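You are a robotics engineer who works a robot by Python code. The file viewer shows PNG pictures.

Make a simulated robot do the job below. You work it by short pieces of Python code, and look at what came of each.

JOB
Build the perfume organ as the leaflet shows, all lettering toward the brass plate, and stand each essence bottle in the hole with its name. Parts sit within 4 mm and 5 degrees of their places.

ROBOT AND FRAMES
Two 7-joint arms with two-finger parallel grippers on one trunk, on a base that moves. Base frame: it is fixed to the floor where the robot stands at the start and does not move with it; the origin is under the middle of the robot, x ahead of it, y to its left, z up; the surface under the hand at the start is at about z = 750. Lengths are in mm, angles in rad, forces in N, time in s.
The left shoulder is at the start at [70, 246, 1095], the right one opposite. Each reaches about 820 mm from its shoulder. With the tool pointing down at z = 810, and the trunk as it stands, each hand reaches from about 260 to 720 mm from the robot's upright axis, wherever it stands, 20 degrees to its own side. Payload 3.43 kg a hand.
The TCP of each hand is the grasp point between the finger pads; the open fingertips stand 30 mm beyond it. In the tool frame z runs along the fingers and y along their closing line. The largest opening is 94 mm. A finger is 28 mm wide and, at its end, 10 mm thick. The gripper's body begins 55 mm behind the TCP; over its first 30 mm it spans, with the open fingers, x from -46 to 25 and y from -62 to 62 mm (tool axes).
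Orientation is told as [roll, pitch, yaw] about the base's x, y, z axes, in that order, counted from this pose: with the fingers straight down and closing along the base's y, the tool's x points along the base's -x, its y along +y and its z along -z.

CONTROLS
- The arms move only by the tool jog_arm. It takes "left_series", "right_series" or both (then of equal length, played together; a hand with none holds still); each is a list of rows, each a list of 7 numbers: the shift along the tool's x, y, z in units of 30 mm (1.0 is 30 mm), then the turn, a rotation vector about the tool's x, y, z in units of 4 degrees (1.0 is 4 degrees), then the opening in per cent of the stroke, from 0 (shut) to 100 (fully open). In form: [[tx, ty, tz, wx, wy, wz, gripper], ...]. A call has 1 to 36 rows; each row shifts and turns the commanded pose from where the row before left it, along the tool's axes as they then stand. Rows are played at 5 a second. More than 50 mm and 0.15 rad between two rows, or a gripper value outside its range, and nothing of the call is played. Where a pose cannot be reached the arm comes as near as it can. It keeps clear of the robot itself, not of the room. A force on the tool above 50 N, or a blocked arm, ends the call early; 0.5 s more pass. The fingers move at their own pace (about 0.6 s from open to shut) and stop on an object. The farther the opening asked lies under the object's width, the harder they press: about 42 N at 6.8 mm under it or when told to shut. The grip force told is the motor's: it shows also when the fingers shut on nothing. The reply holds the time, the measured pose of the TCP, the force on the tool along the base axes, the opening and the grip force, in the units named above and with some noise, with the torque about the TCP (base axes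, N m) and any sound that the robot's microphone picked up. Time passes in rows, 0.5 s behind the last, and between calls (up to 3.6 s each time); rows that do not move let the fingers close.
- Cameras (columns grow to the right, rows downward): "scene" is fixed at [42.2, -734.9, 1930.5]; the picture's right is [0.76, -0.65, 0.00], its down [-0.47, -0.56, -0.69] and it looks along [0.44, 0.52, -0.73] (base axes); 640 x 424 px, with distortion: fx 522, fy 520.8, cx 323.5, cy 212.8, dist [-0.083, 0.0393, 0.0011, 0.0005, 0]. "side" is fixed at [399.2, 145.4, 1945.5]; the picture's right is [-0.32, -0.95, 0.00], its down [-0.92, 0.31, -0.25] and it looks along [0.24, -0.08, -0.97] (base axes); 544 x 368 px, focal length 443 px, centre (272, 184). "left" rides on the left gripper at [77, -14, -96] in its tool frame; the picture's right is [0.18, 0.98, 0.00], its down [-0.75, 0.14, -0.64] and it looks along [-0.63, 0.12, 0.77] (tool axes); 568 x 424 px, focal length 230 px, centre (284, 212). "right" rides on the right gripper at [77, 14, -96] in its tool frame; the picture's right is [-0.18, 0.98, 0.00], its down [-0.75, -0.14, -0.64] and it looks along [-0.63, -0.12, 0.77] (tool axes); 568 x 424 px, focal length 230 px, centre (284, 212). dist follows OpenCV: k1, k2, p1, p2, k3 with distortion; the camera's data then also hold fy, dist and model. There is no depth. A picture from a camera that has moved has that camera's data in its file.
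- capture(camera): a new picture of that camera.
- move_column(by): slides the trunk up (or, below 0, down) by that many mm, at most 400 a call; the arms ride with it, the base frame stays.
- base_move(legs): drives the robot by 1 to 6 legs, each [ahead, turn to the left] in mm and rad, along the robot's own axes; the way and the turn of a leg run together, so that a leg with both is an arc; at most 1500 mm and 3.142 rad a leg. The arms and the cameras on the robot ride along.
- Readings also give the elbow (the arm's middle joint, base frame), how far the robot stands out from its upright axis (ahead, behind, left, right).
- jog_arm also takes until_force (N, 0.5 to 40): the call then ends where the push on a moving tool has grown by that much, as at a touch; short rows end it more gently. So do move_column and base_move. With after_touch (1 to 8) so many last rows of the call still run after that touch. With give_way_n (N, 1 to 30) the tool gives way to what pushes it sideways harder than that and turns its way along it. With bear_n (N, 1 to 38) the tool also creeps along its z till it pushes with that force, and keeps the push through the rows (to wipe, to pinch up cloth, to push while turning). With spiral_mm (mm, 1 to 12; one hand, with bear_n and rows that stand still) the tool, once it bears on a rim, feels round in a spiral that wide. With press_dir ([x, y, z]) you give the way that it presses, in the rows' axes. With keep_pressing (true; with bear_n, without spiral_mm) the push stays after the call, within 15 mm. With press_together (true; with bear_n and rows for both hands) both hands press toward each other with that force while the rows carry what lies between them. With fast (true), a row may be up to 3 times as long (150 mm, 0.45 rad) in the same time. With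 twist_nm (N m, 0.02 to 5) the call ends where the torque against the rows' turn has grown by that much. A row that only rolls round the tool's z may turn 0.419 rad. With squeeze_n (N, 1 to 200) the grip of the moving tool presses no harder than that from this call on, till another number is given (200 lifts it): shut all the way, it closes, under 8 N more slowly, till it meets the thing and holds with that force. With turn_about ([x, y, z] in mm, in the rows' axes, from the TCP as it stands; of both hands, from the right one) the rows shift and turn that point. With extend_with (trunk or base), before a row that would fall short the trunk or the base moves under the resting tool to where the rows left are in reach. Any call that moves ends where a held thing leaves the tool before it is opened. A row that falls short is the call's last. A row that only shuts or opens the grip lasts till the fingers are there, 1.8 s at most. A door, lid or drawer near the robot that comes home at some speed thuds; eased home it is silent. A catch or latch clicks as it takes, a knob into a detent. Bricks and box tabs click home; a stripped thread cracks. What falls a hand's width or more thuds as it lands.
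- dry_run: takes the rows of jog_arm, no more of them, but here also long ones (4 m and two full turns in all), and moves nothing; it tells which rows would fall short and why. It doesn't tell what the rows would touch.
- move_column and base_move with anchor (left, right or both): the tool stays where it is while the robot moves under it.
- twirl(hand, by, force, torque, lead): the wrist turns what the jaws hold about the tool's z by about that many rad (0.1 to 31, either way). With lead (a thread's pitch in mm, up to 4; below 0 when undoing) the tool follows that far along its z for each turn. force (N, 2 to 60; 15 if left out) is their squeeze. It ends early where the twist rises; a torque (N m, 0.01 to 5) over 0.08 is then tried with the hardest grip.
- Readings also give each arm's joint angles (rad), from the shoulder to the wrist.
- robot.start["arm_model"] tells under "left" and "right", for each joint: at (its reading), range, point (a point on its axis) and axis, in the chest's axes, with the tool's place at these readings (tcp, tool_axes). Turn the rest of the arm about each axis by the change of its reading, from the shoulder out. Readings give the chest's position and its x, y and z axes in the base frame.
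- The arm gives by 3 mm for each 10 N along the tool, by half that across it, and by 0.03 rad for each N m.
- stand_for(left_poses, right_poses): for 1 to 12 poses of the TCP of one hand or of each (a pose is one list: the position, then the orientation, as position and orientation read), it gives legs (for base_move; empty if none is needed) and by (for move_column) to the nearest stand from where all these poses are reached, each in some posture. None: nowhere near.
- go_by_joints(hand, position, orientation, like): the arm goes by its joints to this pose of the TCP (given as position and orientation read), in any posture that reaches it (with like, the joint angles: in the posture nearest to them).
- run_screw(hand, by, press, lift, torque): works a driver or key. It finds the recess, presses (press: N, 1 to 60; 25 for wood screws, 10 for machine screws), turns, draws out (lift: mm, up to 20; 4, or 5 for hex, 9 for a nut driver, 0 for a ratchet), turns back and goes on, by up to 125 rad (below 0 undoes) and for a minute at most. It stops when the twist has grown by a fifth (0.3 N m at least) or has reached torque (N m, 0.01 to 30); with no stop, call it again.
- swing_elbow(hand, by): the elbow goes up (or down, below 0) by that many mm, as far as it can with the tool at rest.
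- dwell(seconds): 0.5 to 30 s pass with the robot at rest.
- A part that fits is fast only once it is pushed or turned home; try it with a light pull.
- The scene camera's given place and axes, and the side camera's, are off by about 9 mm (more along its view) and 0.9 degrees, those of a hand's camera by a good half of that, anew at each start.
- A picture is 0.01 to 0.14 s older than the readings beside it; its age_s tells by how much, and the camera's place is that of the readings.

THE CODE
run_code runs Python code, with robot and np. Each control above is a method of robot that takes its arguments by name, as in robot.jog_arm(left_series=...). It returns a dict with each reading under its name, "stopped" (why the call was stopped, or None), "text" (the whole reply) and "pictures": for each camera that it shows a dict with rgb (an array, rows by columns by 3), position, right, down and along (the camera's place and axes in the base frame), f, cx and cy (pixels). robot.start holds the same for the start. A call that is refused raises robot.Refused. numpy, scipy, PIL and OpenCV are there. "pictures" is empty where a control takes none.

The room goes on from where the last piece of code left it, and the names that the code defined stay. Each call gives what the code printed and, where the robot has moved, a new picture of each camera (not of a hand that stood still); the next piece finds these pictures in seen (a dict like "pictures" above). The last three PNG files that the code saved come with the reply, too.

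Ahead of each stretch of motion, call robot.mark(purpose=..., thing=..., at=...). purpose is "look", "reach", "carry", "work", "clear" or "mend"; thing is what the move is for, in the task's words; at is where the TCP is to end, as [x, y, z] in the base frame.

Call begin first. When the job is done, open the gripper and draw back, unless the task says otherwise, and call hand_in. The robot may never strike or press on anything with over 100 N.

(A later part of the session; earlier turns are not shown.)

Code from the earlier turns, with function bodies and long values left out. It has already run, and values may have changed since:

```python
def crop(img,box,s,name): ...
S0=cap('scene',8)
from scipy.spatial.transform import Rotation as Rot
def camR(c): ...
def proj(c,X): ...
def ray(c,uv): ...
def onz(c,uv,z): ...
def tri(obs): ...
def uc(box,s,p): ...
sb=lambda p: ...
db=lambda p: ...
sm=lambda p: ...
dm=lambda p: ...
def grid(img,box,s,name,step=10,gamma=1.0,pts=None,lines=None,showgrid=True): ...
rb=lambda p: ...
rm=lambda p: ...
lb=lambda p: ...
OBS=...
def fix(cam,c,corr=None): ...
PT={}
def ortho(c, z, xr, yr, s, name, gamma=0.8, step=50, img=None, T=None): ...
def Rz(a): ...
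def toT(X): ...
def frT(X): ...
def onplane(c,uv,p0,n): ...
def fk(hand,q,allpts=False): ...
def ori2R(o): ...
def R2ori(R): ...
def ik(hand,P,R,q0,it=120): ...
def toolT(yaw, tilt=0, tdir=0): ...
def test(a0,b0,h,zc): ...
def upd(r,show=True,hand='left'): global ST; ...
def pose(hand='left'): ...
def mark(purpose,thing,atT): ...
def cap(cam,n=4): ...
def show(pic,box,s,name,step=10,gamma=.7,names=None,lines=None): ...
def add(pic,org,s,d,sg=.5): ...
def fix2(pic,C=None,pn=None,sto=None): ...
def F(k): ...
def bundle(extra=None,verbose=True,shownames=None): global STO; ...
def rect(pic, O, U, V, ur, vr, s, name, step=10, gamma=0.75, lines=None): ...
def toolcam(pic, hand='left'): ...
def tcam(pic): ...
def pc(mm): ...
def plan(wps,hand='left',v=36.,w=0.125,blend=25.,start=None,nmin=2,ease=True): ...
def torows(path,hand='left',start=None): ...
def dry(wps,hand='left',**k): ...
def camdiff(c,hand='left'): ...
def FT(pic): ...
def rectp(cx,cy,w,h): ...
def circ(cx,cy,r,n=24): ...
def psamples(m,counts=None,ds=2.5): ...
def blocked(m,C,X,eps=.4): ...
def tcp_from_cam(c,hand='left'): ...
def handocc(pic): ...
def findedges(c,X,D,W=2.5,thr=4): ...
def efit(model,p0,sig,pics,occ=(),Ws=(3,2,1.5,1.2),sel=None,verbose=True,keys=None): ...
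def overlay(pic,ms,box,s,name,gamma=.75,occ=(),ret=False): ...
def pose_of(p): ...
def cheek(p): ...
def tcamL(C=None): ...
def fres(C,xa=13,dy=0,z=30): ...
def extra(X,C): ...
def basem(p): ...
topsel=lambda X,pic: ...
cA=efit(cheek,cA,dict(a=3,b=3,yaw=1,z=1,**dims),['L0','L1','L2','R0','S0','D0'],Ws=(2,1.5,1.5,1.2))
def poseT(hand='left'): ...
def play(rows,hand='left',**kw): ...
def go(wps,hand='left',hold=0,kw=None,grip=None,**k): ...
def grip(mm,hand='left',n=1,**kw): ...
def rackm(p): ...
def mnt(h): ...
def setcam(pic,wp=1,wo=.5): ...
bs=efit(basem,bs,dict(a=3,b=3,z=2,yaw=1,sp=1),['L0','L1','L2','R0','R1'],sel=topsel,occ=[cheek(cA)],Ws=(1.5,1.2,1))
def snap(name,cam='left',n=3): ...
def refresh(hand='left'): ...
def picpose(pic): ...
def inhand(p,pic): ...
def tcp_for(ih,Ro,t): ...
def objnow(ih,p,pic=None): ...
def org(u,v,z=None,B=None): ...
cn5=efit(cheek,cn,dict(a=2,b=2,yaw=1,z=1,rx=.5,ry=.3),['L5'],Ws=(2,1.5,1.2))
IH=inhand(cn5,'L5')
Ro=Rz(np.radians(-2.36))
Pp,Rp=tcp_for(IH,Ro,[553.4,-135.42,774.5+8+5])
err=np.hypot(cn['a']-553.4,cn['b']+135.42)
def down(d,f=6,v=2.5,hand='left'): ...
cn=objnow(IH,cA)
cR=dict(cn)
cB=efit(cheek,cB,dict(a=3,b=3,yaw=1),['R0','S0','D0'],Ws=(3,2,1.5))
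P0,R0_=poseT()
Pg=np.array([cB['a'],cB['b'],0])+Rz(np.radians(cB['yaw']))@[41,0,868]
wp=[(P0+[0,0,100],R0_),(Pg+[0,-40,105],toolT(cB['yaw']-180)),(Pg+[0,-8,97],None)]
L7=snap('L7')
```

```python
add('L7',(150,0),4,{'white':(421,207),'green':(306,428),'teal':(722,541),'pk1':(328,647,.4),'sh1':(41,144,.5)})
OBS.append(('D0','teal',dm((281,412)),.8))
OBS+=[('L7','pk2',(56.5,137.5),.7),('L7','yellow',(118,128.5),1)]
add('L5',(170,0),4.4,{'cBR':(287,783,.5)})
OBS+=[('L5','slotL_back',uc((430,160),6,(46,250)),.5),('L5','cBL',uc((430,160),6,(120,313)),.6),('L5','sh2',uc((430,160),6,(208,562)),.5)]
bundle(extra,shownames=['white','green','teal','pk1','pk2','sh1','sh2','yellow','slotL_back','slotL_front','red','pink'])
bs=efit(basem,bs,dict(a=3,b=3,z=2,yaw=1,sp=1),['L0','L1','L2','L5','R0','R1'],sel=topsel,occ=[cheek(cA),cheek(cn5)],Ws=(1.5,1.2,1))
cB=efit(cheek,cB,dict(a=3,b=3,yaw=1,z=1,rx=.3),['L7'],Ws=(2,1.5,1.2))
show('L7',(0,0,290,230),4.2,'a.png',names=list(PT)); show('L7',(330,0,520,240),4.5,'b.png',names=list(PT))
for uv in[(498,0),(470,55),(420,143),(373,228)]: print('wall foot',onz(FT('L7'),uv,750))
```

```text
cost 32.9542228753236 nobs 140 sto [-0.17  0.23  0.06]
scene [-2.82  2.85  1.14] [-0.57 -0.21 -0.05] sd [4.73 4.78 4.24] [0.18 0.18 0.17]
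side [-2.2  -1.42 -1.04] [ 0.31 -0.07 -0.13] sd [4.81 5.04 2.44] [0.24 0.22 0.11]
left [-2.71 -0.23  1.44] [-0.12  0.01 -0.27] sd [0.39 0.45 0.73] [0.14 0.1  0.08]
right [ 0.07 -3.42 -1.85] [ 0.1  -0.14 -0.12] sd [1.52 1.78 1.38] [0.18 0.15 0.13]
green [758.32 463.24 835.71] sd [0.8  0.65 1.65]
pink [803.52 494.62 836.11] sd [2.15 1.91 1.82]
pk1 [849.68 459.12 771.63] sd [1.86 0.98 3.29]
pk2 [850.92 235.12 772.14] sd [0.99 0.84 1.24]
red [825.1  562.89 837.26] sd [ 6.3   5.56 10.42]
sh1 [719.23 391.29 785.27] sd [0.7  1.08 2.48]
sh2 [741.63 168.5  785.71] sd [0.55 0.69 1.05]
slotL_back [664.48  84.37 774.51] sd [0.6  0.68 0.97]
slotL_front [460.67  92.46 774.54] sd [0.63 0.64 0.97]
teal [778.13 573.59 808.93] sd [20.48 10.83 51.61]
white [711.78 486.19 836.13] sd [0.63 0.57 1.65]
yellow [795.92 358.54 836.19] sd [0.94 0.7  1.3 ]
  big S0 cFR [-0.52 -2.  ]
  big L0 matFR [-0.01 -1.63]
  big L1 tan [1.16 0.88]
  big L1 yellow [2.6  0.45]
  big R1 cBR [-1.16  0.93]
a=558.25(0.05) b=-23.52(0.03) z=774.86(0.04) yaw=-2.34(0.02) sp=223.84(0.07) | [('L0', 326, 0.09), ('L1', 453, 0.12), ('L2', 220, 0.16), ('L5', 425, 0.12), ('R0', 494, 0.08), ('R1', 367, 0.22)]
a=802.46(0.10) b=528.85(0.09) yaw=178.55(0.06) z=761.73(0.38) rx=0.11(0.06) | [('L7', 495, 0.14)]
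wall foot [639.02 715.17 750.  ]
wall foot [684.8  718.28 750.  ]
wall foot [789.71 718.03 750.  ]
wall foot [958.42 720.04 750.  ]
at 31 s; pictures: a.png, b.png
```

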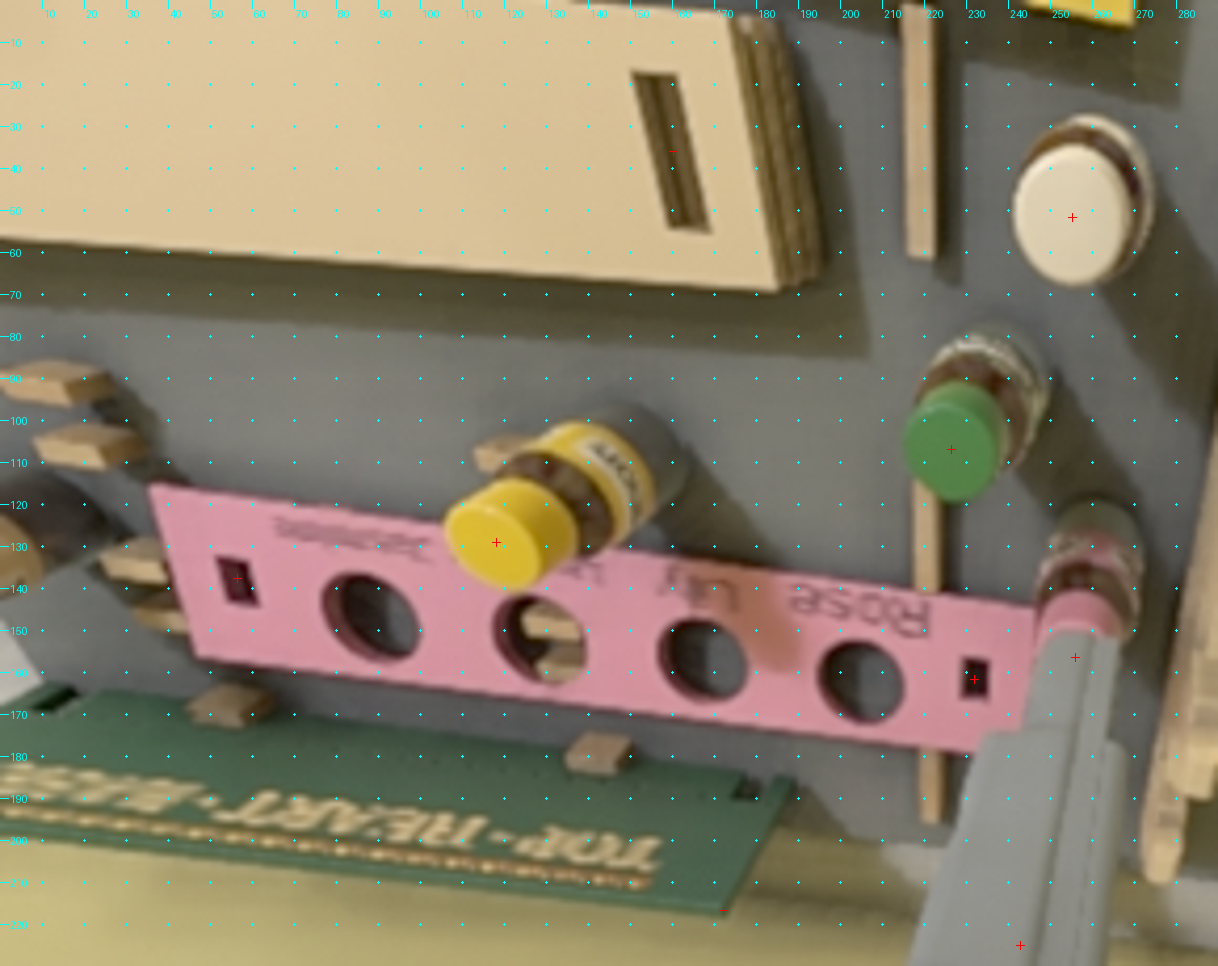

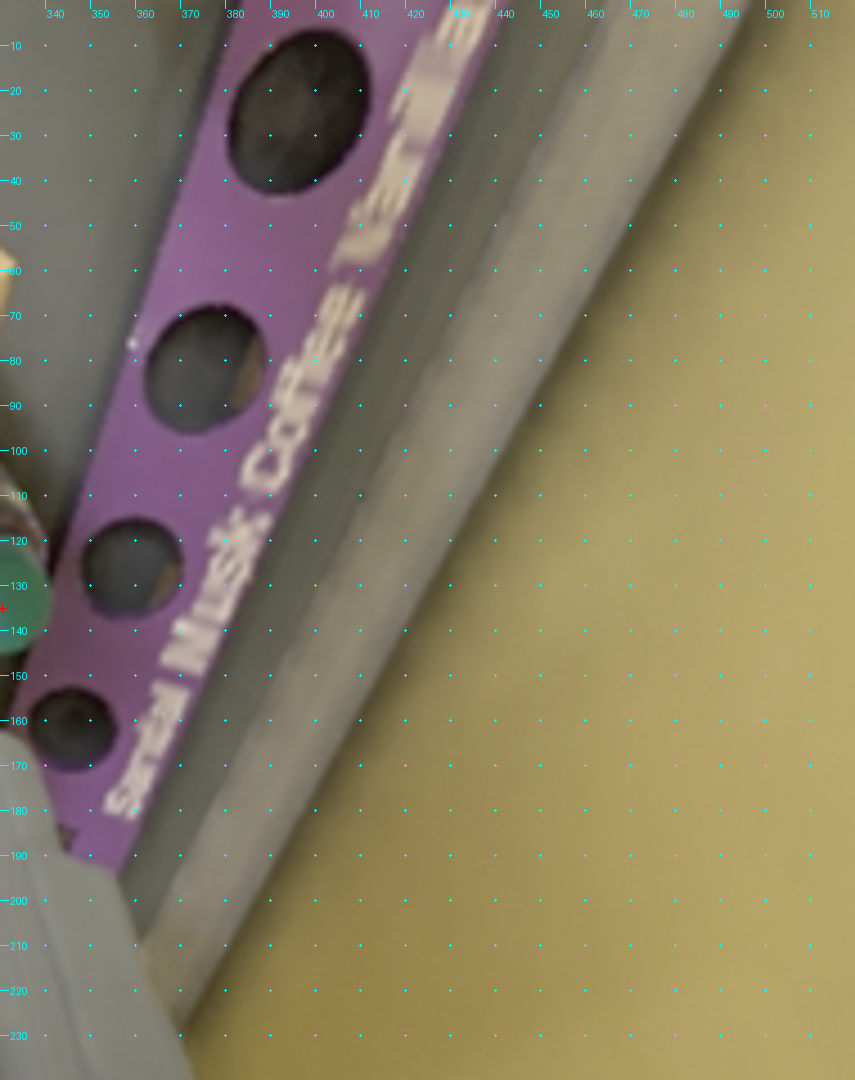

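```python
Pg=np.array([cB['a'],cB['b'],0])+Rz(np.radians(cB['yaw']))@[42,0,869]; Rg=toolT(cB['yaw']-180); print(Pg)
r=go([(Pg+[0,0,68],Rg,24),(Pg,Rg,24)],v=26,blend=12,hold=1)
L8=snap('L8'); cB8=efit(cheek,cB,dict(a=3,b=3,yaw=1,z=2),['L8'],Ws=(3,2,1.5,1.2))
print(inhand(cB8,'L8')[1])
if abs(inhand(cB8,'L8')[1][1])<1.3:
    r=grip(0); L9=snap('L9'); cB9=efit(cheek,cB8,dict(a=3,b=3,yaw=1,z=2,rx=.5,ry=.2),['L9'],Ws=(2,1.5,1.2)); print(inhand(cB9,'L9'))
    overlay('L9',[cheek(cB9)],(220,0,400,270),4,'a.png')
```

```text
[760.47 529.91 869.  ]
t=32.6 stop=None | left T=[760.72 530.35 868.6 ] oriT=[-0.34  0.17 -1.3 ] F_T=[-0.38 -0.17  0.4 ] M_T=[ 0.02 -0.01  0.  ] w=24.1 gf=0.1 q=[ 2.64  0.64 -1.31  1.71  0.74 -0.9  -0.54]
    left joints allow a turn about the tool's z of: [2.793, -3.665]
   est [760.22 530.34 869.09] [-0.29  0.15 -1.3 ] read-cam [ 1.63 -0.05 -1.66]
a=802.06(0.07) b=528.76(0.11) yaw=178.57(0.09) z=762.16(0.19) | [('L8', 264, 0.12)]
[-42.16  -0.09 106.82]
t=33.2 stop=None | left T=[761.73 530.93 869.3 ] oriT=[-0.23  0.17 -1.3 ] F_T=[-0.48  0.43 -0.8 ] M_T=[ 0.01 -0.03  0.  ] w=12.4 gf=42.0 q=[ 2.63  0.64 -1.31  1.71  0.74 -0.9  -0.54]
    left joints allow a turn about the tool's z of: [2.793, -3.665]
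   est [761.08 530.84 869.53] [-0.21  0.14 -1.31] read-cam [ 2.11  0.29 -0.82]
a=802.52(0.12) b=529.44(0.17) yaw=178.78(0.15) z=761.56(0.28) rx=0.30(0.05) ry=0.15(0.06) | [('L9', 224, 0.14)]
(array([[ 1., -0.,  0.],
       [-0., -1.,  0.],
       [ 0., -0., -1.]]), array([-41.72,  -0.06, 107.87]))
at 33 s; pictures: scene, left, side, a.png
```

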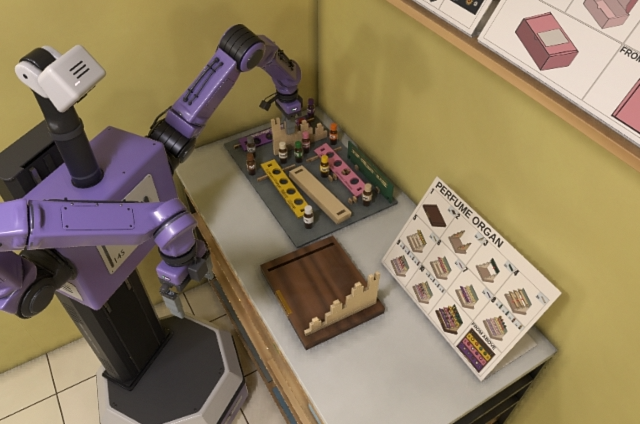

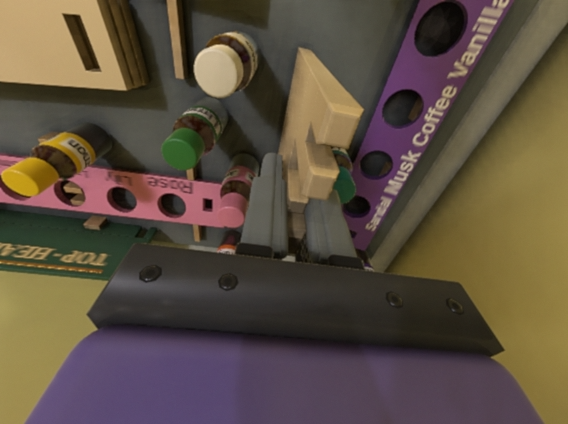

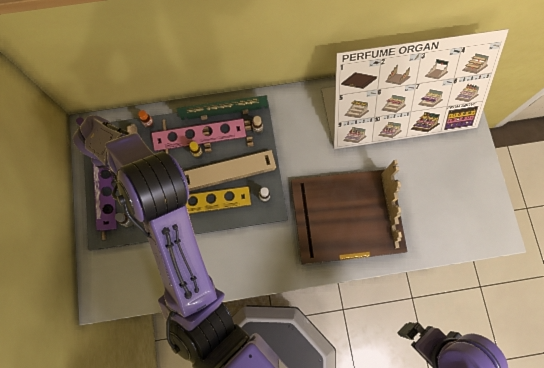

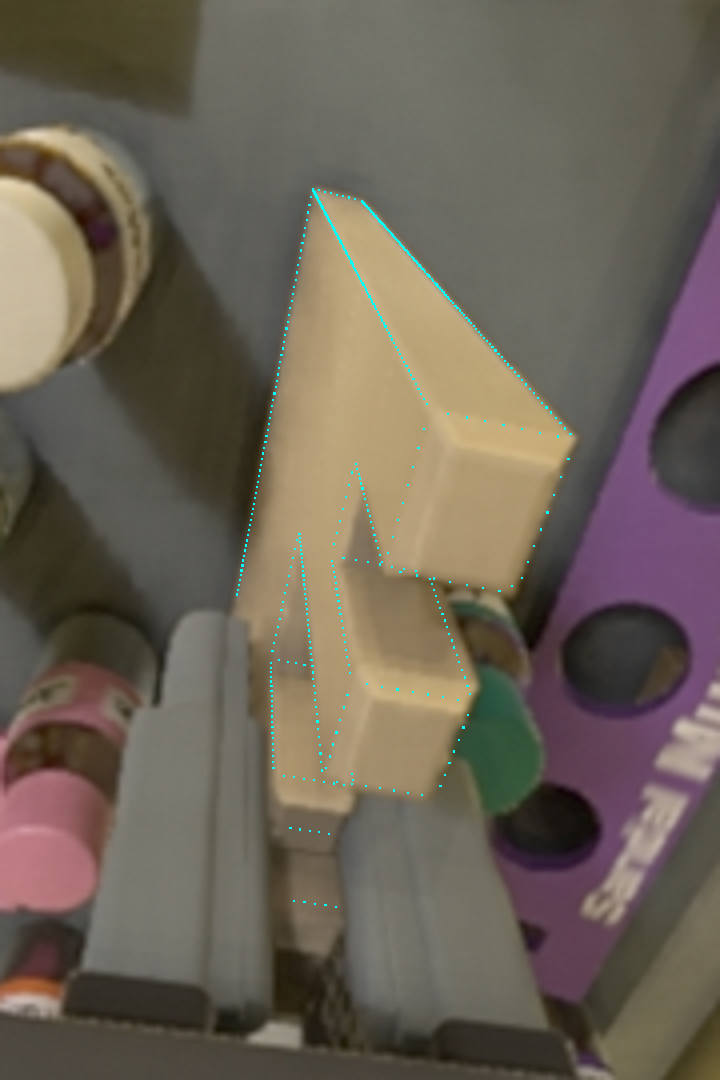

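```python
IH=inhand(cB9,'L9'); IH=(IH[0],np.array([-41.9,-0.06,107.4])); print(np.degrees(Rot.from_matrix(IH[0]@np.diag([1,-1,-1])).as_rotvec()))
Ro=Rz(np.radians(bs['yaw'])); TG=org(0,112); print(TG)
Pp,Rp=tcp_for(IH,Ro,np.r_[TG[:2],774.5+8+8]); print(Pp,np.degrees(R2ori(Rp)))
P0,R0_=poseT()
wp=[(P0+[0,0,104],R0_),((730,420,985),toolT(-55)),((660,230,985),toolT(-135)),(Pp+[0,10,75],Rp),(Pp+[0,0,25],Rp),(Pp,Rp)]
dry(wp)
mark('carry','far side cheek into the left slot',Pp-[0,0,29])
r=go(wp,v=34,w=.135,blend=25,hold=1)
L10=snap('L10'); cn=objnow(IH,cA,'L10'); print({k:round(float(cn[k]),2) for k in('a','b','z','rx','ry','yaw')})
cn10=efit(cheek,cn,dict(a=2,b=2,yaw=1,z=1,rx=.5,ry=.3),['L10'],Ws=(2,1.5,1.2))
bs10=efit(basem,bs,dict(a=3,b=3,yaw=1,z=1),['L10'],sel=topsel,occ=[cheek(cn),cheek(cR)],Ws=(2,1.5,1.2)); print(org(0,112,B=bs10))
overlay('L10',[cheek(cn),basem(bs),cheek(cR)],(100,0,568,280),2.8,'a.png')
```

```text
[ 0.09 -0.28 -0.09]
[562.83  88.38 774.86]
[604.16  86.74 898.11] [  0.09   0.28 177.56]
dry 33 every row is in reach
t=39.9 stop=None | left T=[603.65  85.33 897.  ] oriT=[ -0.17   0.52 177.52] F_T=[ 0.16  0.84 -1.  ] M_T=[-0.01 -0.01  0.  ] w=12.4 gf=42.1 q=[ 2.65 -0.13 -0.25  2.07  0.57 -0.75 -2.49]
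    left joints allow a turn about the tool's z of: [1.92, -0.873]
   est [603.86  85.03 897.05] [ -0.17   0.46 177.59] read-cam [-0.61  1.09 -0.24]
{'a': 562.87, 'b': 87.13, 'z': 789.32, 'rx': 0.26, 'ry': -0.17, 'yaw': -2.31}
a=563.05(0.12) b=87.08(0.17) yaw=-2.45(0.14) z=789.69(0.29) rx=0.10(0.04) ry=-0.17(0.06) | [('L10', 210, 0.11)]
a=558.27(0.04) b=-23.11(0.09) yaw=-2.37(0.03) z=775.34(0.16) | [('L10', 289, 0.12)]
[562.9   88.8  775.34]
at 40 s; pictures: scene, left, side, a.png
```

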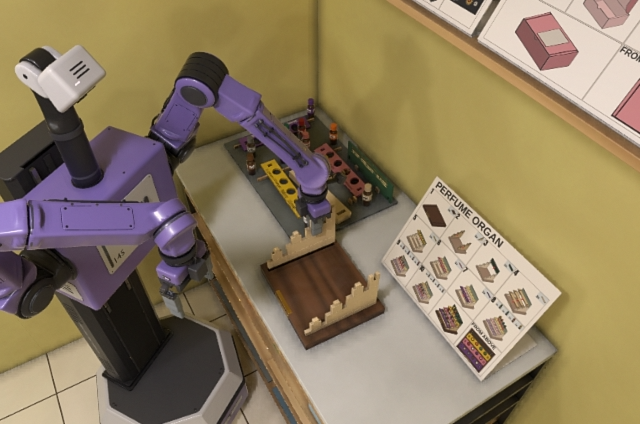

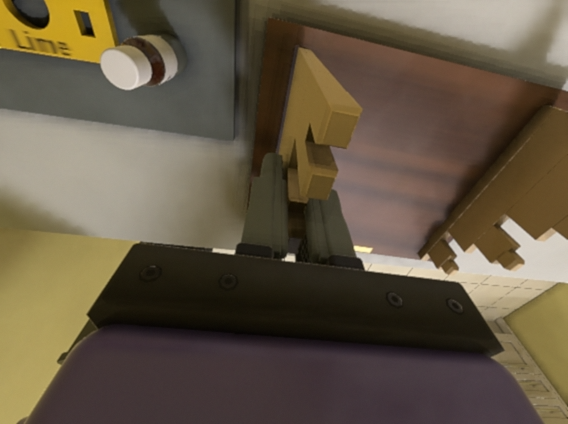

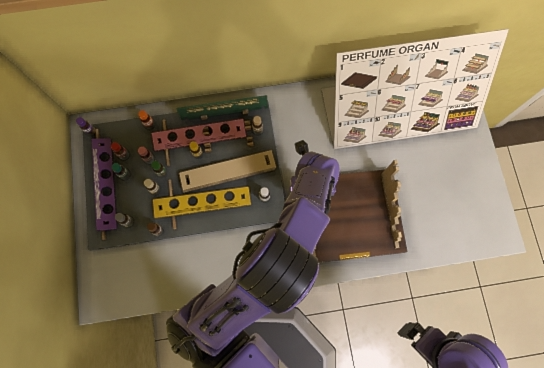

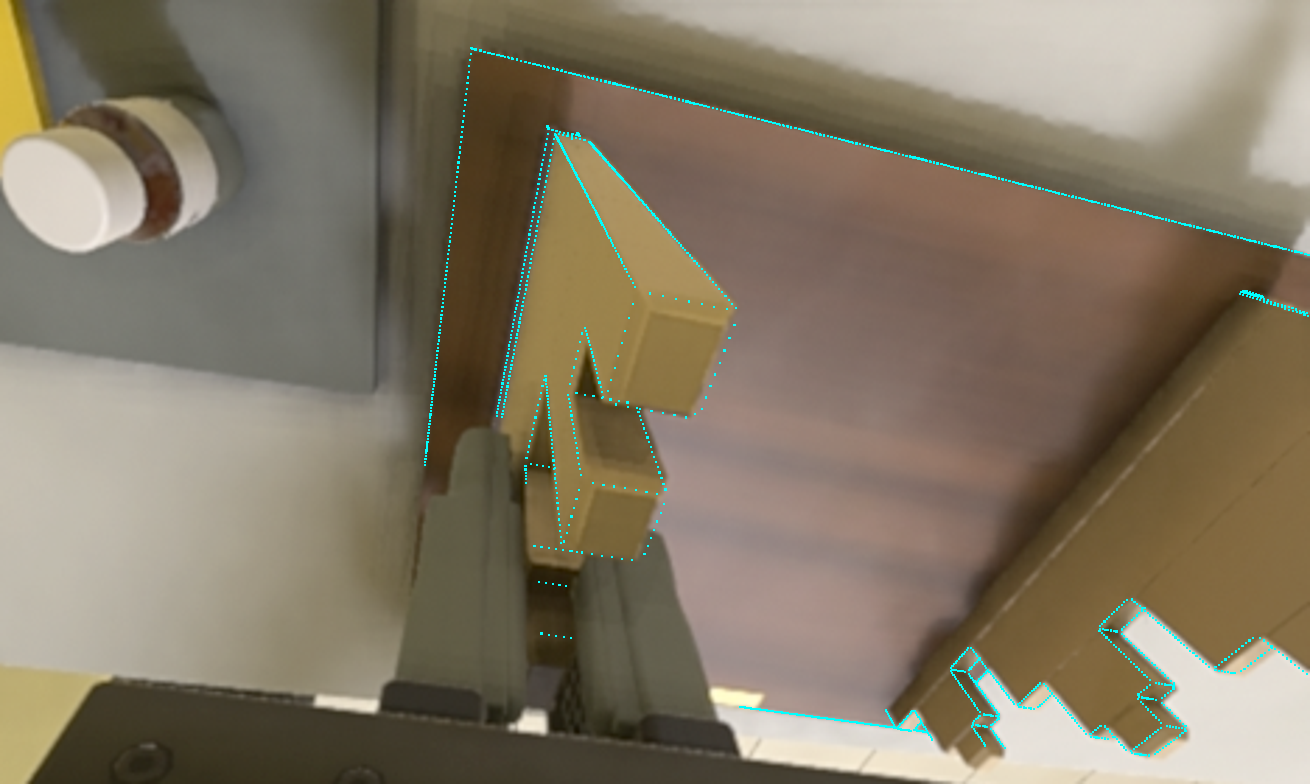

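```python
cn10.update(a=562.95,b=87.1,yaw=-2.36,rx=.17,z=789.5); IH=inhand(cn10,'L10')
Pp,Rp=tcp_for(IH,Rz(np.radians(-2.35)),[562.9,88.65,774.5+8+2])
r=go([(Pp+[0,0,1.5],Rp),(Pp,Rp),(Pp-[0,0,29],Rp)],v=4.5,blend=0,ease=False,kw=dict(until_force=7))
cn=objnow(IH,cA); print({k:round(float(cn[k]),2) for k in('a','b','z','rx','ry','yaw')})
```

```text
t=42.1 stop=stopped in row 8 (left hand): the force on the tool changed by as much as was asked; the commanded pose now lies on the row's line, as far along as the tool got | left T=[603.97  87.01 867.9 ] oriT=[  0.06   0.17 177.69] F_T=[ 1.07 -0.32  0.1 ] M_T=[-0.03  0.08  0.04] w=12.4 gf=41.9 q=[ 2.58 -0.11 -0.24  2.07  0.58 -0.67 -2.54]
    left joints allow a turn about the tool's z of: [1.92, -1.047] / stopped in row 8 (left hand): the force on the tool changed by as much as was asked; the commanded pose now lies on the row's line, as far along as the tool got
   est [604.51  86.78 868.24] [  0.1    0.15 177.68] read-cam [-1.74  0.8  -1.16]
{'a': 563.0, 'b': 88.31, 'z': 760.91, 'rx': -0.1, 'ry': 0.13, 'yaw': -2.28}
at 42 s; pictures: scene, left, side
```

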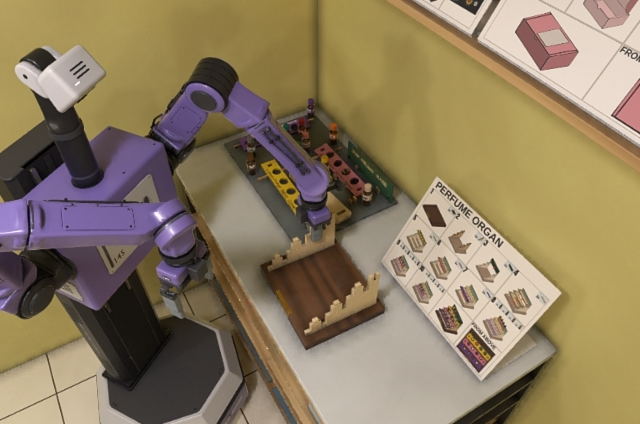

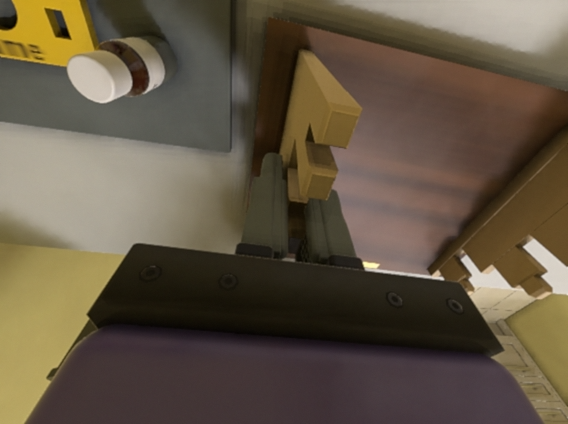

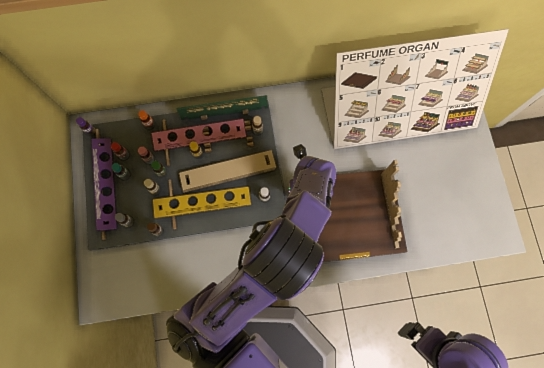

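```python
cL=dict(cn); L11=snap('L11')
def signm(p):
    # local y along length, up z, x = thickness (toward back). origin bottom centre
    L=p['L']/2;s=p['sp']/2;n=p['nw']/2
    pts=[(-L,0),(-L,p['H']),(L,p['H']),(L,0),(s+n,0),(s+n,p['nh']),(s-n,p['nh']),(s-n,0),(-s+n,0),(-s+n,p['nh']),(-s-n,p['nh']),(-s-n,0)]
    R,t=pose_of(p); return dict(loops=[np.array(pts)],z0=-p['T']/2,z1=p['T']/2,R=R@np.array([[0,0,1],[1,0,0],[0,1,0.]]),t=t)
print(toT(PT['sgnL']),toT(PT['sgnR']))
sg=dict(a=910,b=267.5,z=754,yaw=0,rx=0,ry=0,L=250,H=80,T=6,sp=224,nw=10,nh=14)
pkR=dict(a=850.3,b=347.1,z=772,yaw=0.3,rx=0,ry=0,W=52,L=256,th=6,so=0,sp=224,sl=15.5,sw=10,ho=5,hp=48,hr=13.5)
pics=['L1','L2','L3','L7','L8','S0','D0']
pkR=efit(rackm,pkR,dict(a=2,b=2,z=2,yaw=1,rx=1,ry=1,W=3,L=4,ho=2,hp=2,hr=1),pics,sel=topsel,Ws=(4,3,2,1.5))
pkR=efit(rackm,pkR,dict(a=2,b=2,z=2,yaw=1,rx=1,ry=1,W=3,L=4,ho=2,hp=2,hr=1,so=1,sl=2,sw=2,th=2),pics,Ws=(2,1.5,1.2))
sg=efit(signm,sg,dict(a=3,b=3,yaw=1,ry=2,L=5,H=5,z=1),pics,occ=[rackm(pkR)],Ws=(4,3,2))
sg=efit(signm,sg,dict(a=3,b=3,yaw=1,ry=2,L=5,H=5,z=1,T=1,nw=1,nh=3),pics,occ=[rackm(pkR)],Ws=(2,1.5,1.2))
overlay('L7',[signm(sg),rackm(pkR)],(0,100,260,230),5,'a.png'); overlay('L1',[signm(sg),rackm(pkR)],(390,40,568,235),6,'b.png'); overlay('S0',[signm(sg),rackm(pkR)],None,None,'c.png')
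for pic,uvs in(('L7',[(215,203),(290,211),(330,218)]),('L2',[(464,228),(447,246)]),('L1',[(365,245),(330,262)])):
    print(pic,[onz(FT(pic),uv,750) for uv in uvs])
```

```text
[910.95 391.65 831.2 ] [907.16 143.55 838.01]
a=850.23(0.11) b=347.12(0.07) z=772.72(0.13) yaw=0.58(0.05) rx=0.25(0.08) ry=-15.37(0.36) W=50.47(0.16) L=260.71(0.25) ho=6.06(0.09) hp=50.05(0.07) hr=14.46(0.06) | [('L1', 252, 0.19), ('L2', 215, 0.32), ('L3', 97, 0.25), ('L7', 342, 0.22), ('L8', 274, 0.24), ('S0', 379, 0.18), ('D0', 382, 0.09)]
a=850.33(0.09) b=347.16(0.06) z=772.60(0.11) yaw=0.58(0.04) rx=0.22(0.07) ry=-16.95(0.34) W=49.79(0.14) L=260.60(0.24) ho=5.92(0.08) hp=50.02(0.06) hr=14.36(0.05) so=-0.03(0.13) sl=13.83(0.26) sw=9.59(0.20) th=7.36(0.17) | [('L1', 328, 0.19), ('L2', 277, 0.29), ('L3', 143, 0.17), ('L7', 492, 0.27), ('L8', 367, 0.19), ('S0', 536, 0.16), ('D0', 589, 0.07)]
a=912.63(0.42) b=267.97(0.19) yaw=-0.22(0.07) ry=-3.10(0.31) L=249.58(0.35) H=89.47(0.51) z=744.38(0.43) | [('L1', 241, 0.42), ('L2', 202, 0.14), ('L3', 80, 0.38), ('L7', 292, 0.47), ('L8', 99, 0.43), ('S0', 429, 0.1), ('D0', 391, 0.08)]
a=912.90(0.36) b=268.15(0.19) yaw=-0.06(0.07) ry=-3.18(0.26) L=248.87(0.35) H=89.29(0.44) z=744.13(0.37) T=7.94(0.15) nw=13.18(0.59) nh=14.56(0.76) | [('L1', 229, 0.14), ('L2', 161, 0.37), ('L3', 77, 0.28), ('L7', 273, 0.18), ('L8', 34, 0.52), ('S0', 346, 0.05), ('D0', 345, 0.07)]
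L7 [array([945.12, 428.31, 750.  ]), array([942.26, 558.32, 750.  ]), array([946.99, 632.8 , 750.  ])]
L2 [array([976.73, 100.09, 750.  ]), array([977.24,  49.15, 750.  ])]
L1 [array([982.44,  29.68, 750.  ]), array([975.86, -67.48, 750.  ])]
at 42 s; pictures: a.png, b.png, c.png
```

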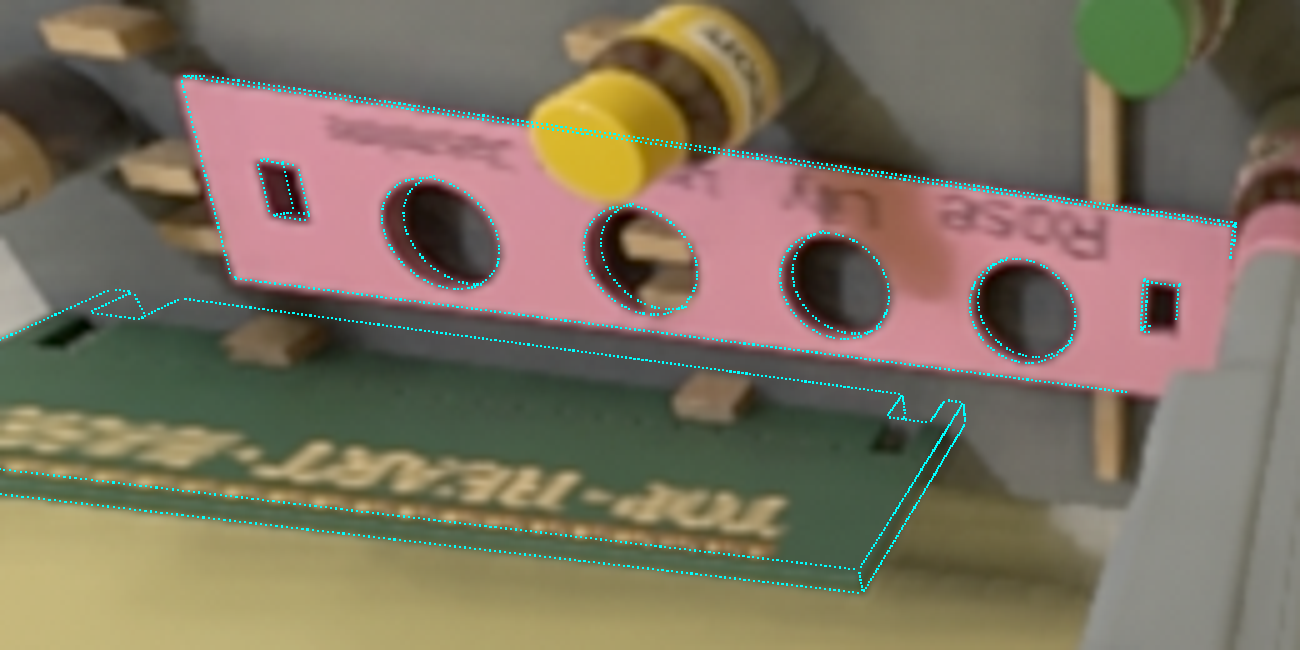

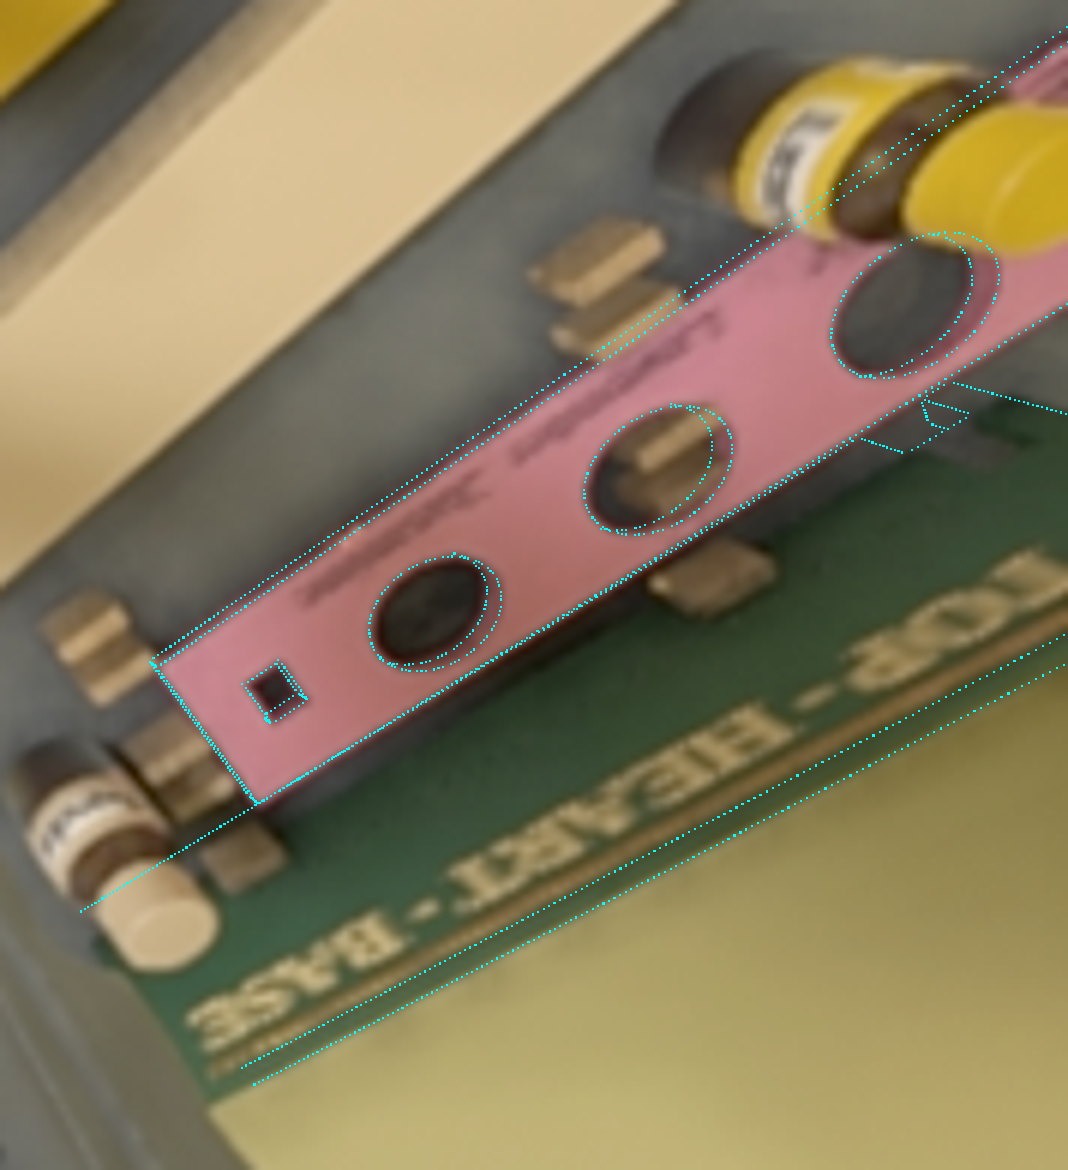

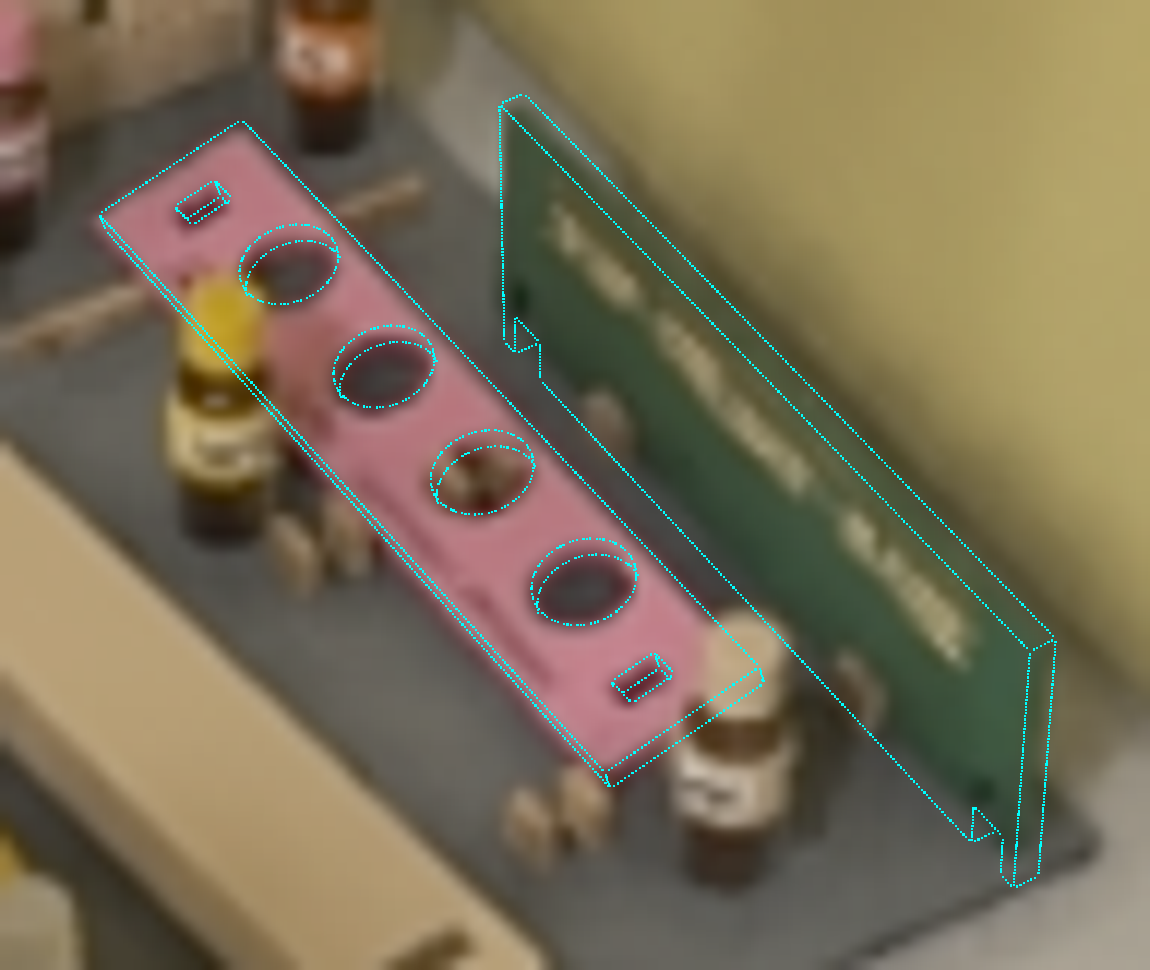

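```python
c=tcamL()
for uv in[(133,243),(87,314),(461,282),(504,350),(98,330),(490,356),(25,423),(543,423),(67,290),(479,297)]:
    print(uv,[onplane(c,uv,[x,0,0],np.array([1.,0,0])) for x in(25,18)])
sg.update(z=754,H=80,a=912,nw=10,nh=16,T=7)
sg=efit(signm,sg,dict(a=3,b=3,yaw=1,ry=2,L=5,H=5,T=1,nw=1,nh=3),pics,occ=[rackm(pkR)],Ws=(2.5,2,1.5,1.2))
overlay('L7',[signm(sg)],(0,150,260,230),5,'a.png')
# wall: shadow/edge of table at the back
for pic,uvs in(('S0',[(405,196),(420,206),(557,349),(330,116)]),('D0',[(100,109),(160,102),(300,84)])):
    print(pic,[onz(FT(pic),uv,750) for uv in uvs])
grid(L7['rgb'],(190,180,400,260),6,'b.png',gamma=.8)
grid(S0['rgb'],(290,0,350,140),6,'c.png',gamma=.8)
```

```text
(133, 243) [array([ 25.  , -46.13, -56.62]), array([ 18.  , -50.28, -51.08])]
(87, 314) [array([ 25.  , -45.78, -74.56]), array([ 18.  , -49.87, -71.58])]
(461, 282) [array([ 25.  ,  45.65, -56.24]), array([ 18.  ,  54.62, -50.64])]
(504, 350) [array([ 25.  ,  44.92, -74.61]), array([ 18.  ,  53.79, -71.65])]
(98, 330) [array([ 25.  , -42.32, -77.19]), array([ 18.  , -45.92, -74.6 ])]
(490, 356) [array([ 25.  ,  39.93, -76.19]), array([ 18.  ,  48.08, -73.45])]
(25, 423) [array([ 25.  , -44.43, -89.84]), array([ 18.  , -48.33, -89.05])]
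(543, 423) [array([ 25.  ,  42.74, -87.45]), array([ 18.  ,  51.3 , -86.32])]
(67, 290) [array([ 25.  , -52.08, -70.26]), array([ 18.  , -57.08, -66.68])]
(479, 297) [array([ 25.  ,  48.41, -60.75]), array([ 18.  ,  57.78, -55.8 ])]
a=916.99(0.14) b=266.47(0.17) yaw=-0.04(0.06) ry=-4.33(0.20) L=248.39(0.36) H=76.06(0.23) T=8.92(0.12) nw=8.19(0.70) nh=10.65(0.70) | [('L1', 210, 0.08), ('L2', 204, 0.18), ('L3', 52, 0.12), ('L7', 321, 0.15), ('L8', 102, 0.34), ('S0', 350, 0.06), ('D0', 322, 0.11)]
S0 [array([970.24, 152.34, 750.  ]), array([984.43,  93.19, 750.  ]), array([ 979.34, -478.23,  750.  ]), array([980.84, 632.2 , 750.  ])]
D0 [array([983.02, 627.52, 750.  ]), array([978.23, 451.96, 750.  ]), array([972.24,  35.48, 750.  ])]
at 42 s; pictures: a.png, b.png, c.png
```

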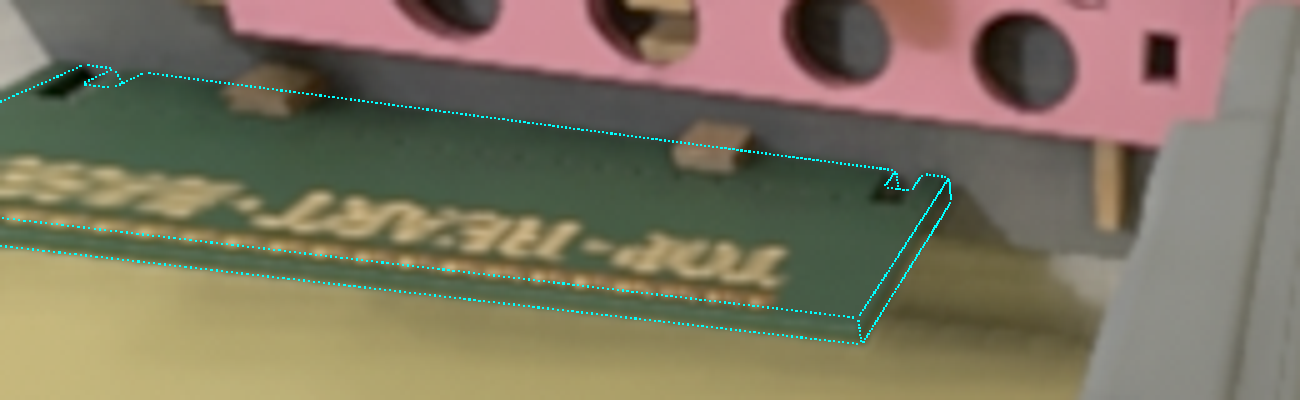

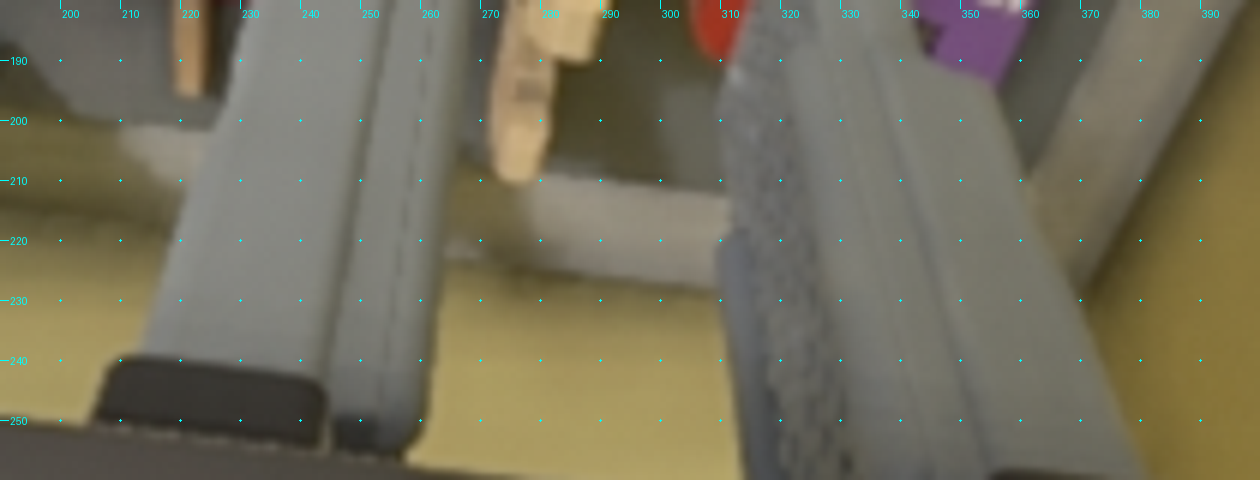

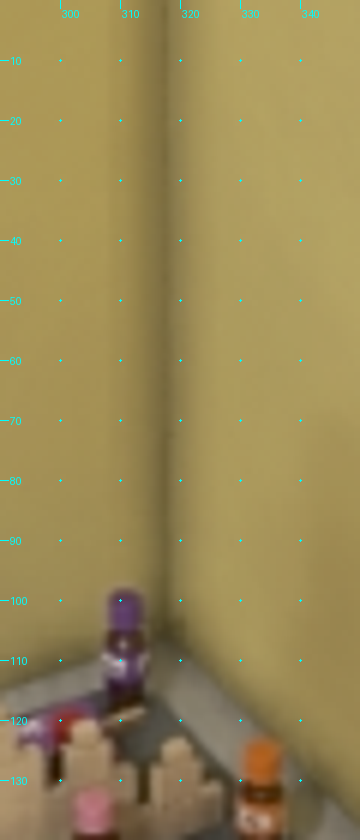

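```python
P0,R0_=poseT()
mark('clear','far side cheek',P0+[0,0,90])
r=grip(32)
Rs=Rot.from_euler('y',np.radians(-3.5)).as_matrix()@toolT(-90)
wp=[(P0+[0,0,95],R0_),((760,200,975),toolT(-130)),((903,267,930),Rs)]
dry(wp)
mark('reach','green sign',(913,267,808))
r=go(wp,v=40,blend=35,hold=1)
L12=snap('L12'); overlay('L12',[signm(sg),rackm(pkR)],(100,0,420,280),4,'a.png')
```

```text
t=42.7 stop=None | left T=[604.06  87.12 867.8 ] oriT=[  0.17   0.17 177.69] F_T=[ 0.63 -0.1  -0.2 ] M_T=[ 0.01  0.01 -0.02] w=31.8 gf=0.0 q=[ 2.58 -0.11 -0.24  2.07  0.58 -0.66 -2.54]
    left joints allow a turn about the tool's z of: [1.92, -1.047]
   est [604.58  86.86 868.12] [  0.18   0.14 177.68] read-cam [-1.68  0.89 -1.11]
dry 18 every row is in reach
t=46.9 stop=None | left T=[903.98 268.55 932.  ] oriT=[  3.55   0.   -90.11] F_T=[-0.15  0.28  0.3 ] M_T=[-0.    0.01  0.01] w=31.8 gf=0.0 q=[ 2.24  0.41 -0.86  1.16  0.86 -1.27 -1.32]
    left joints allow a turn about the tool's z of: [2.618, -4.363]
   est [904.02 268.9  932.01] [  3.55  -0.04 -90.1 ] read-cam [-0.15 -1.1  -0.1 ]
at 47 s; pictures: scene, left, side, a.png
```

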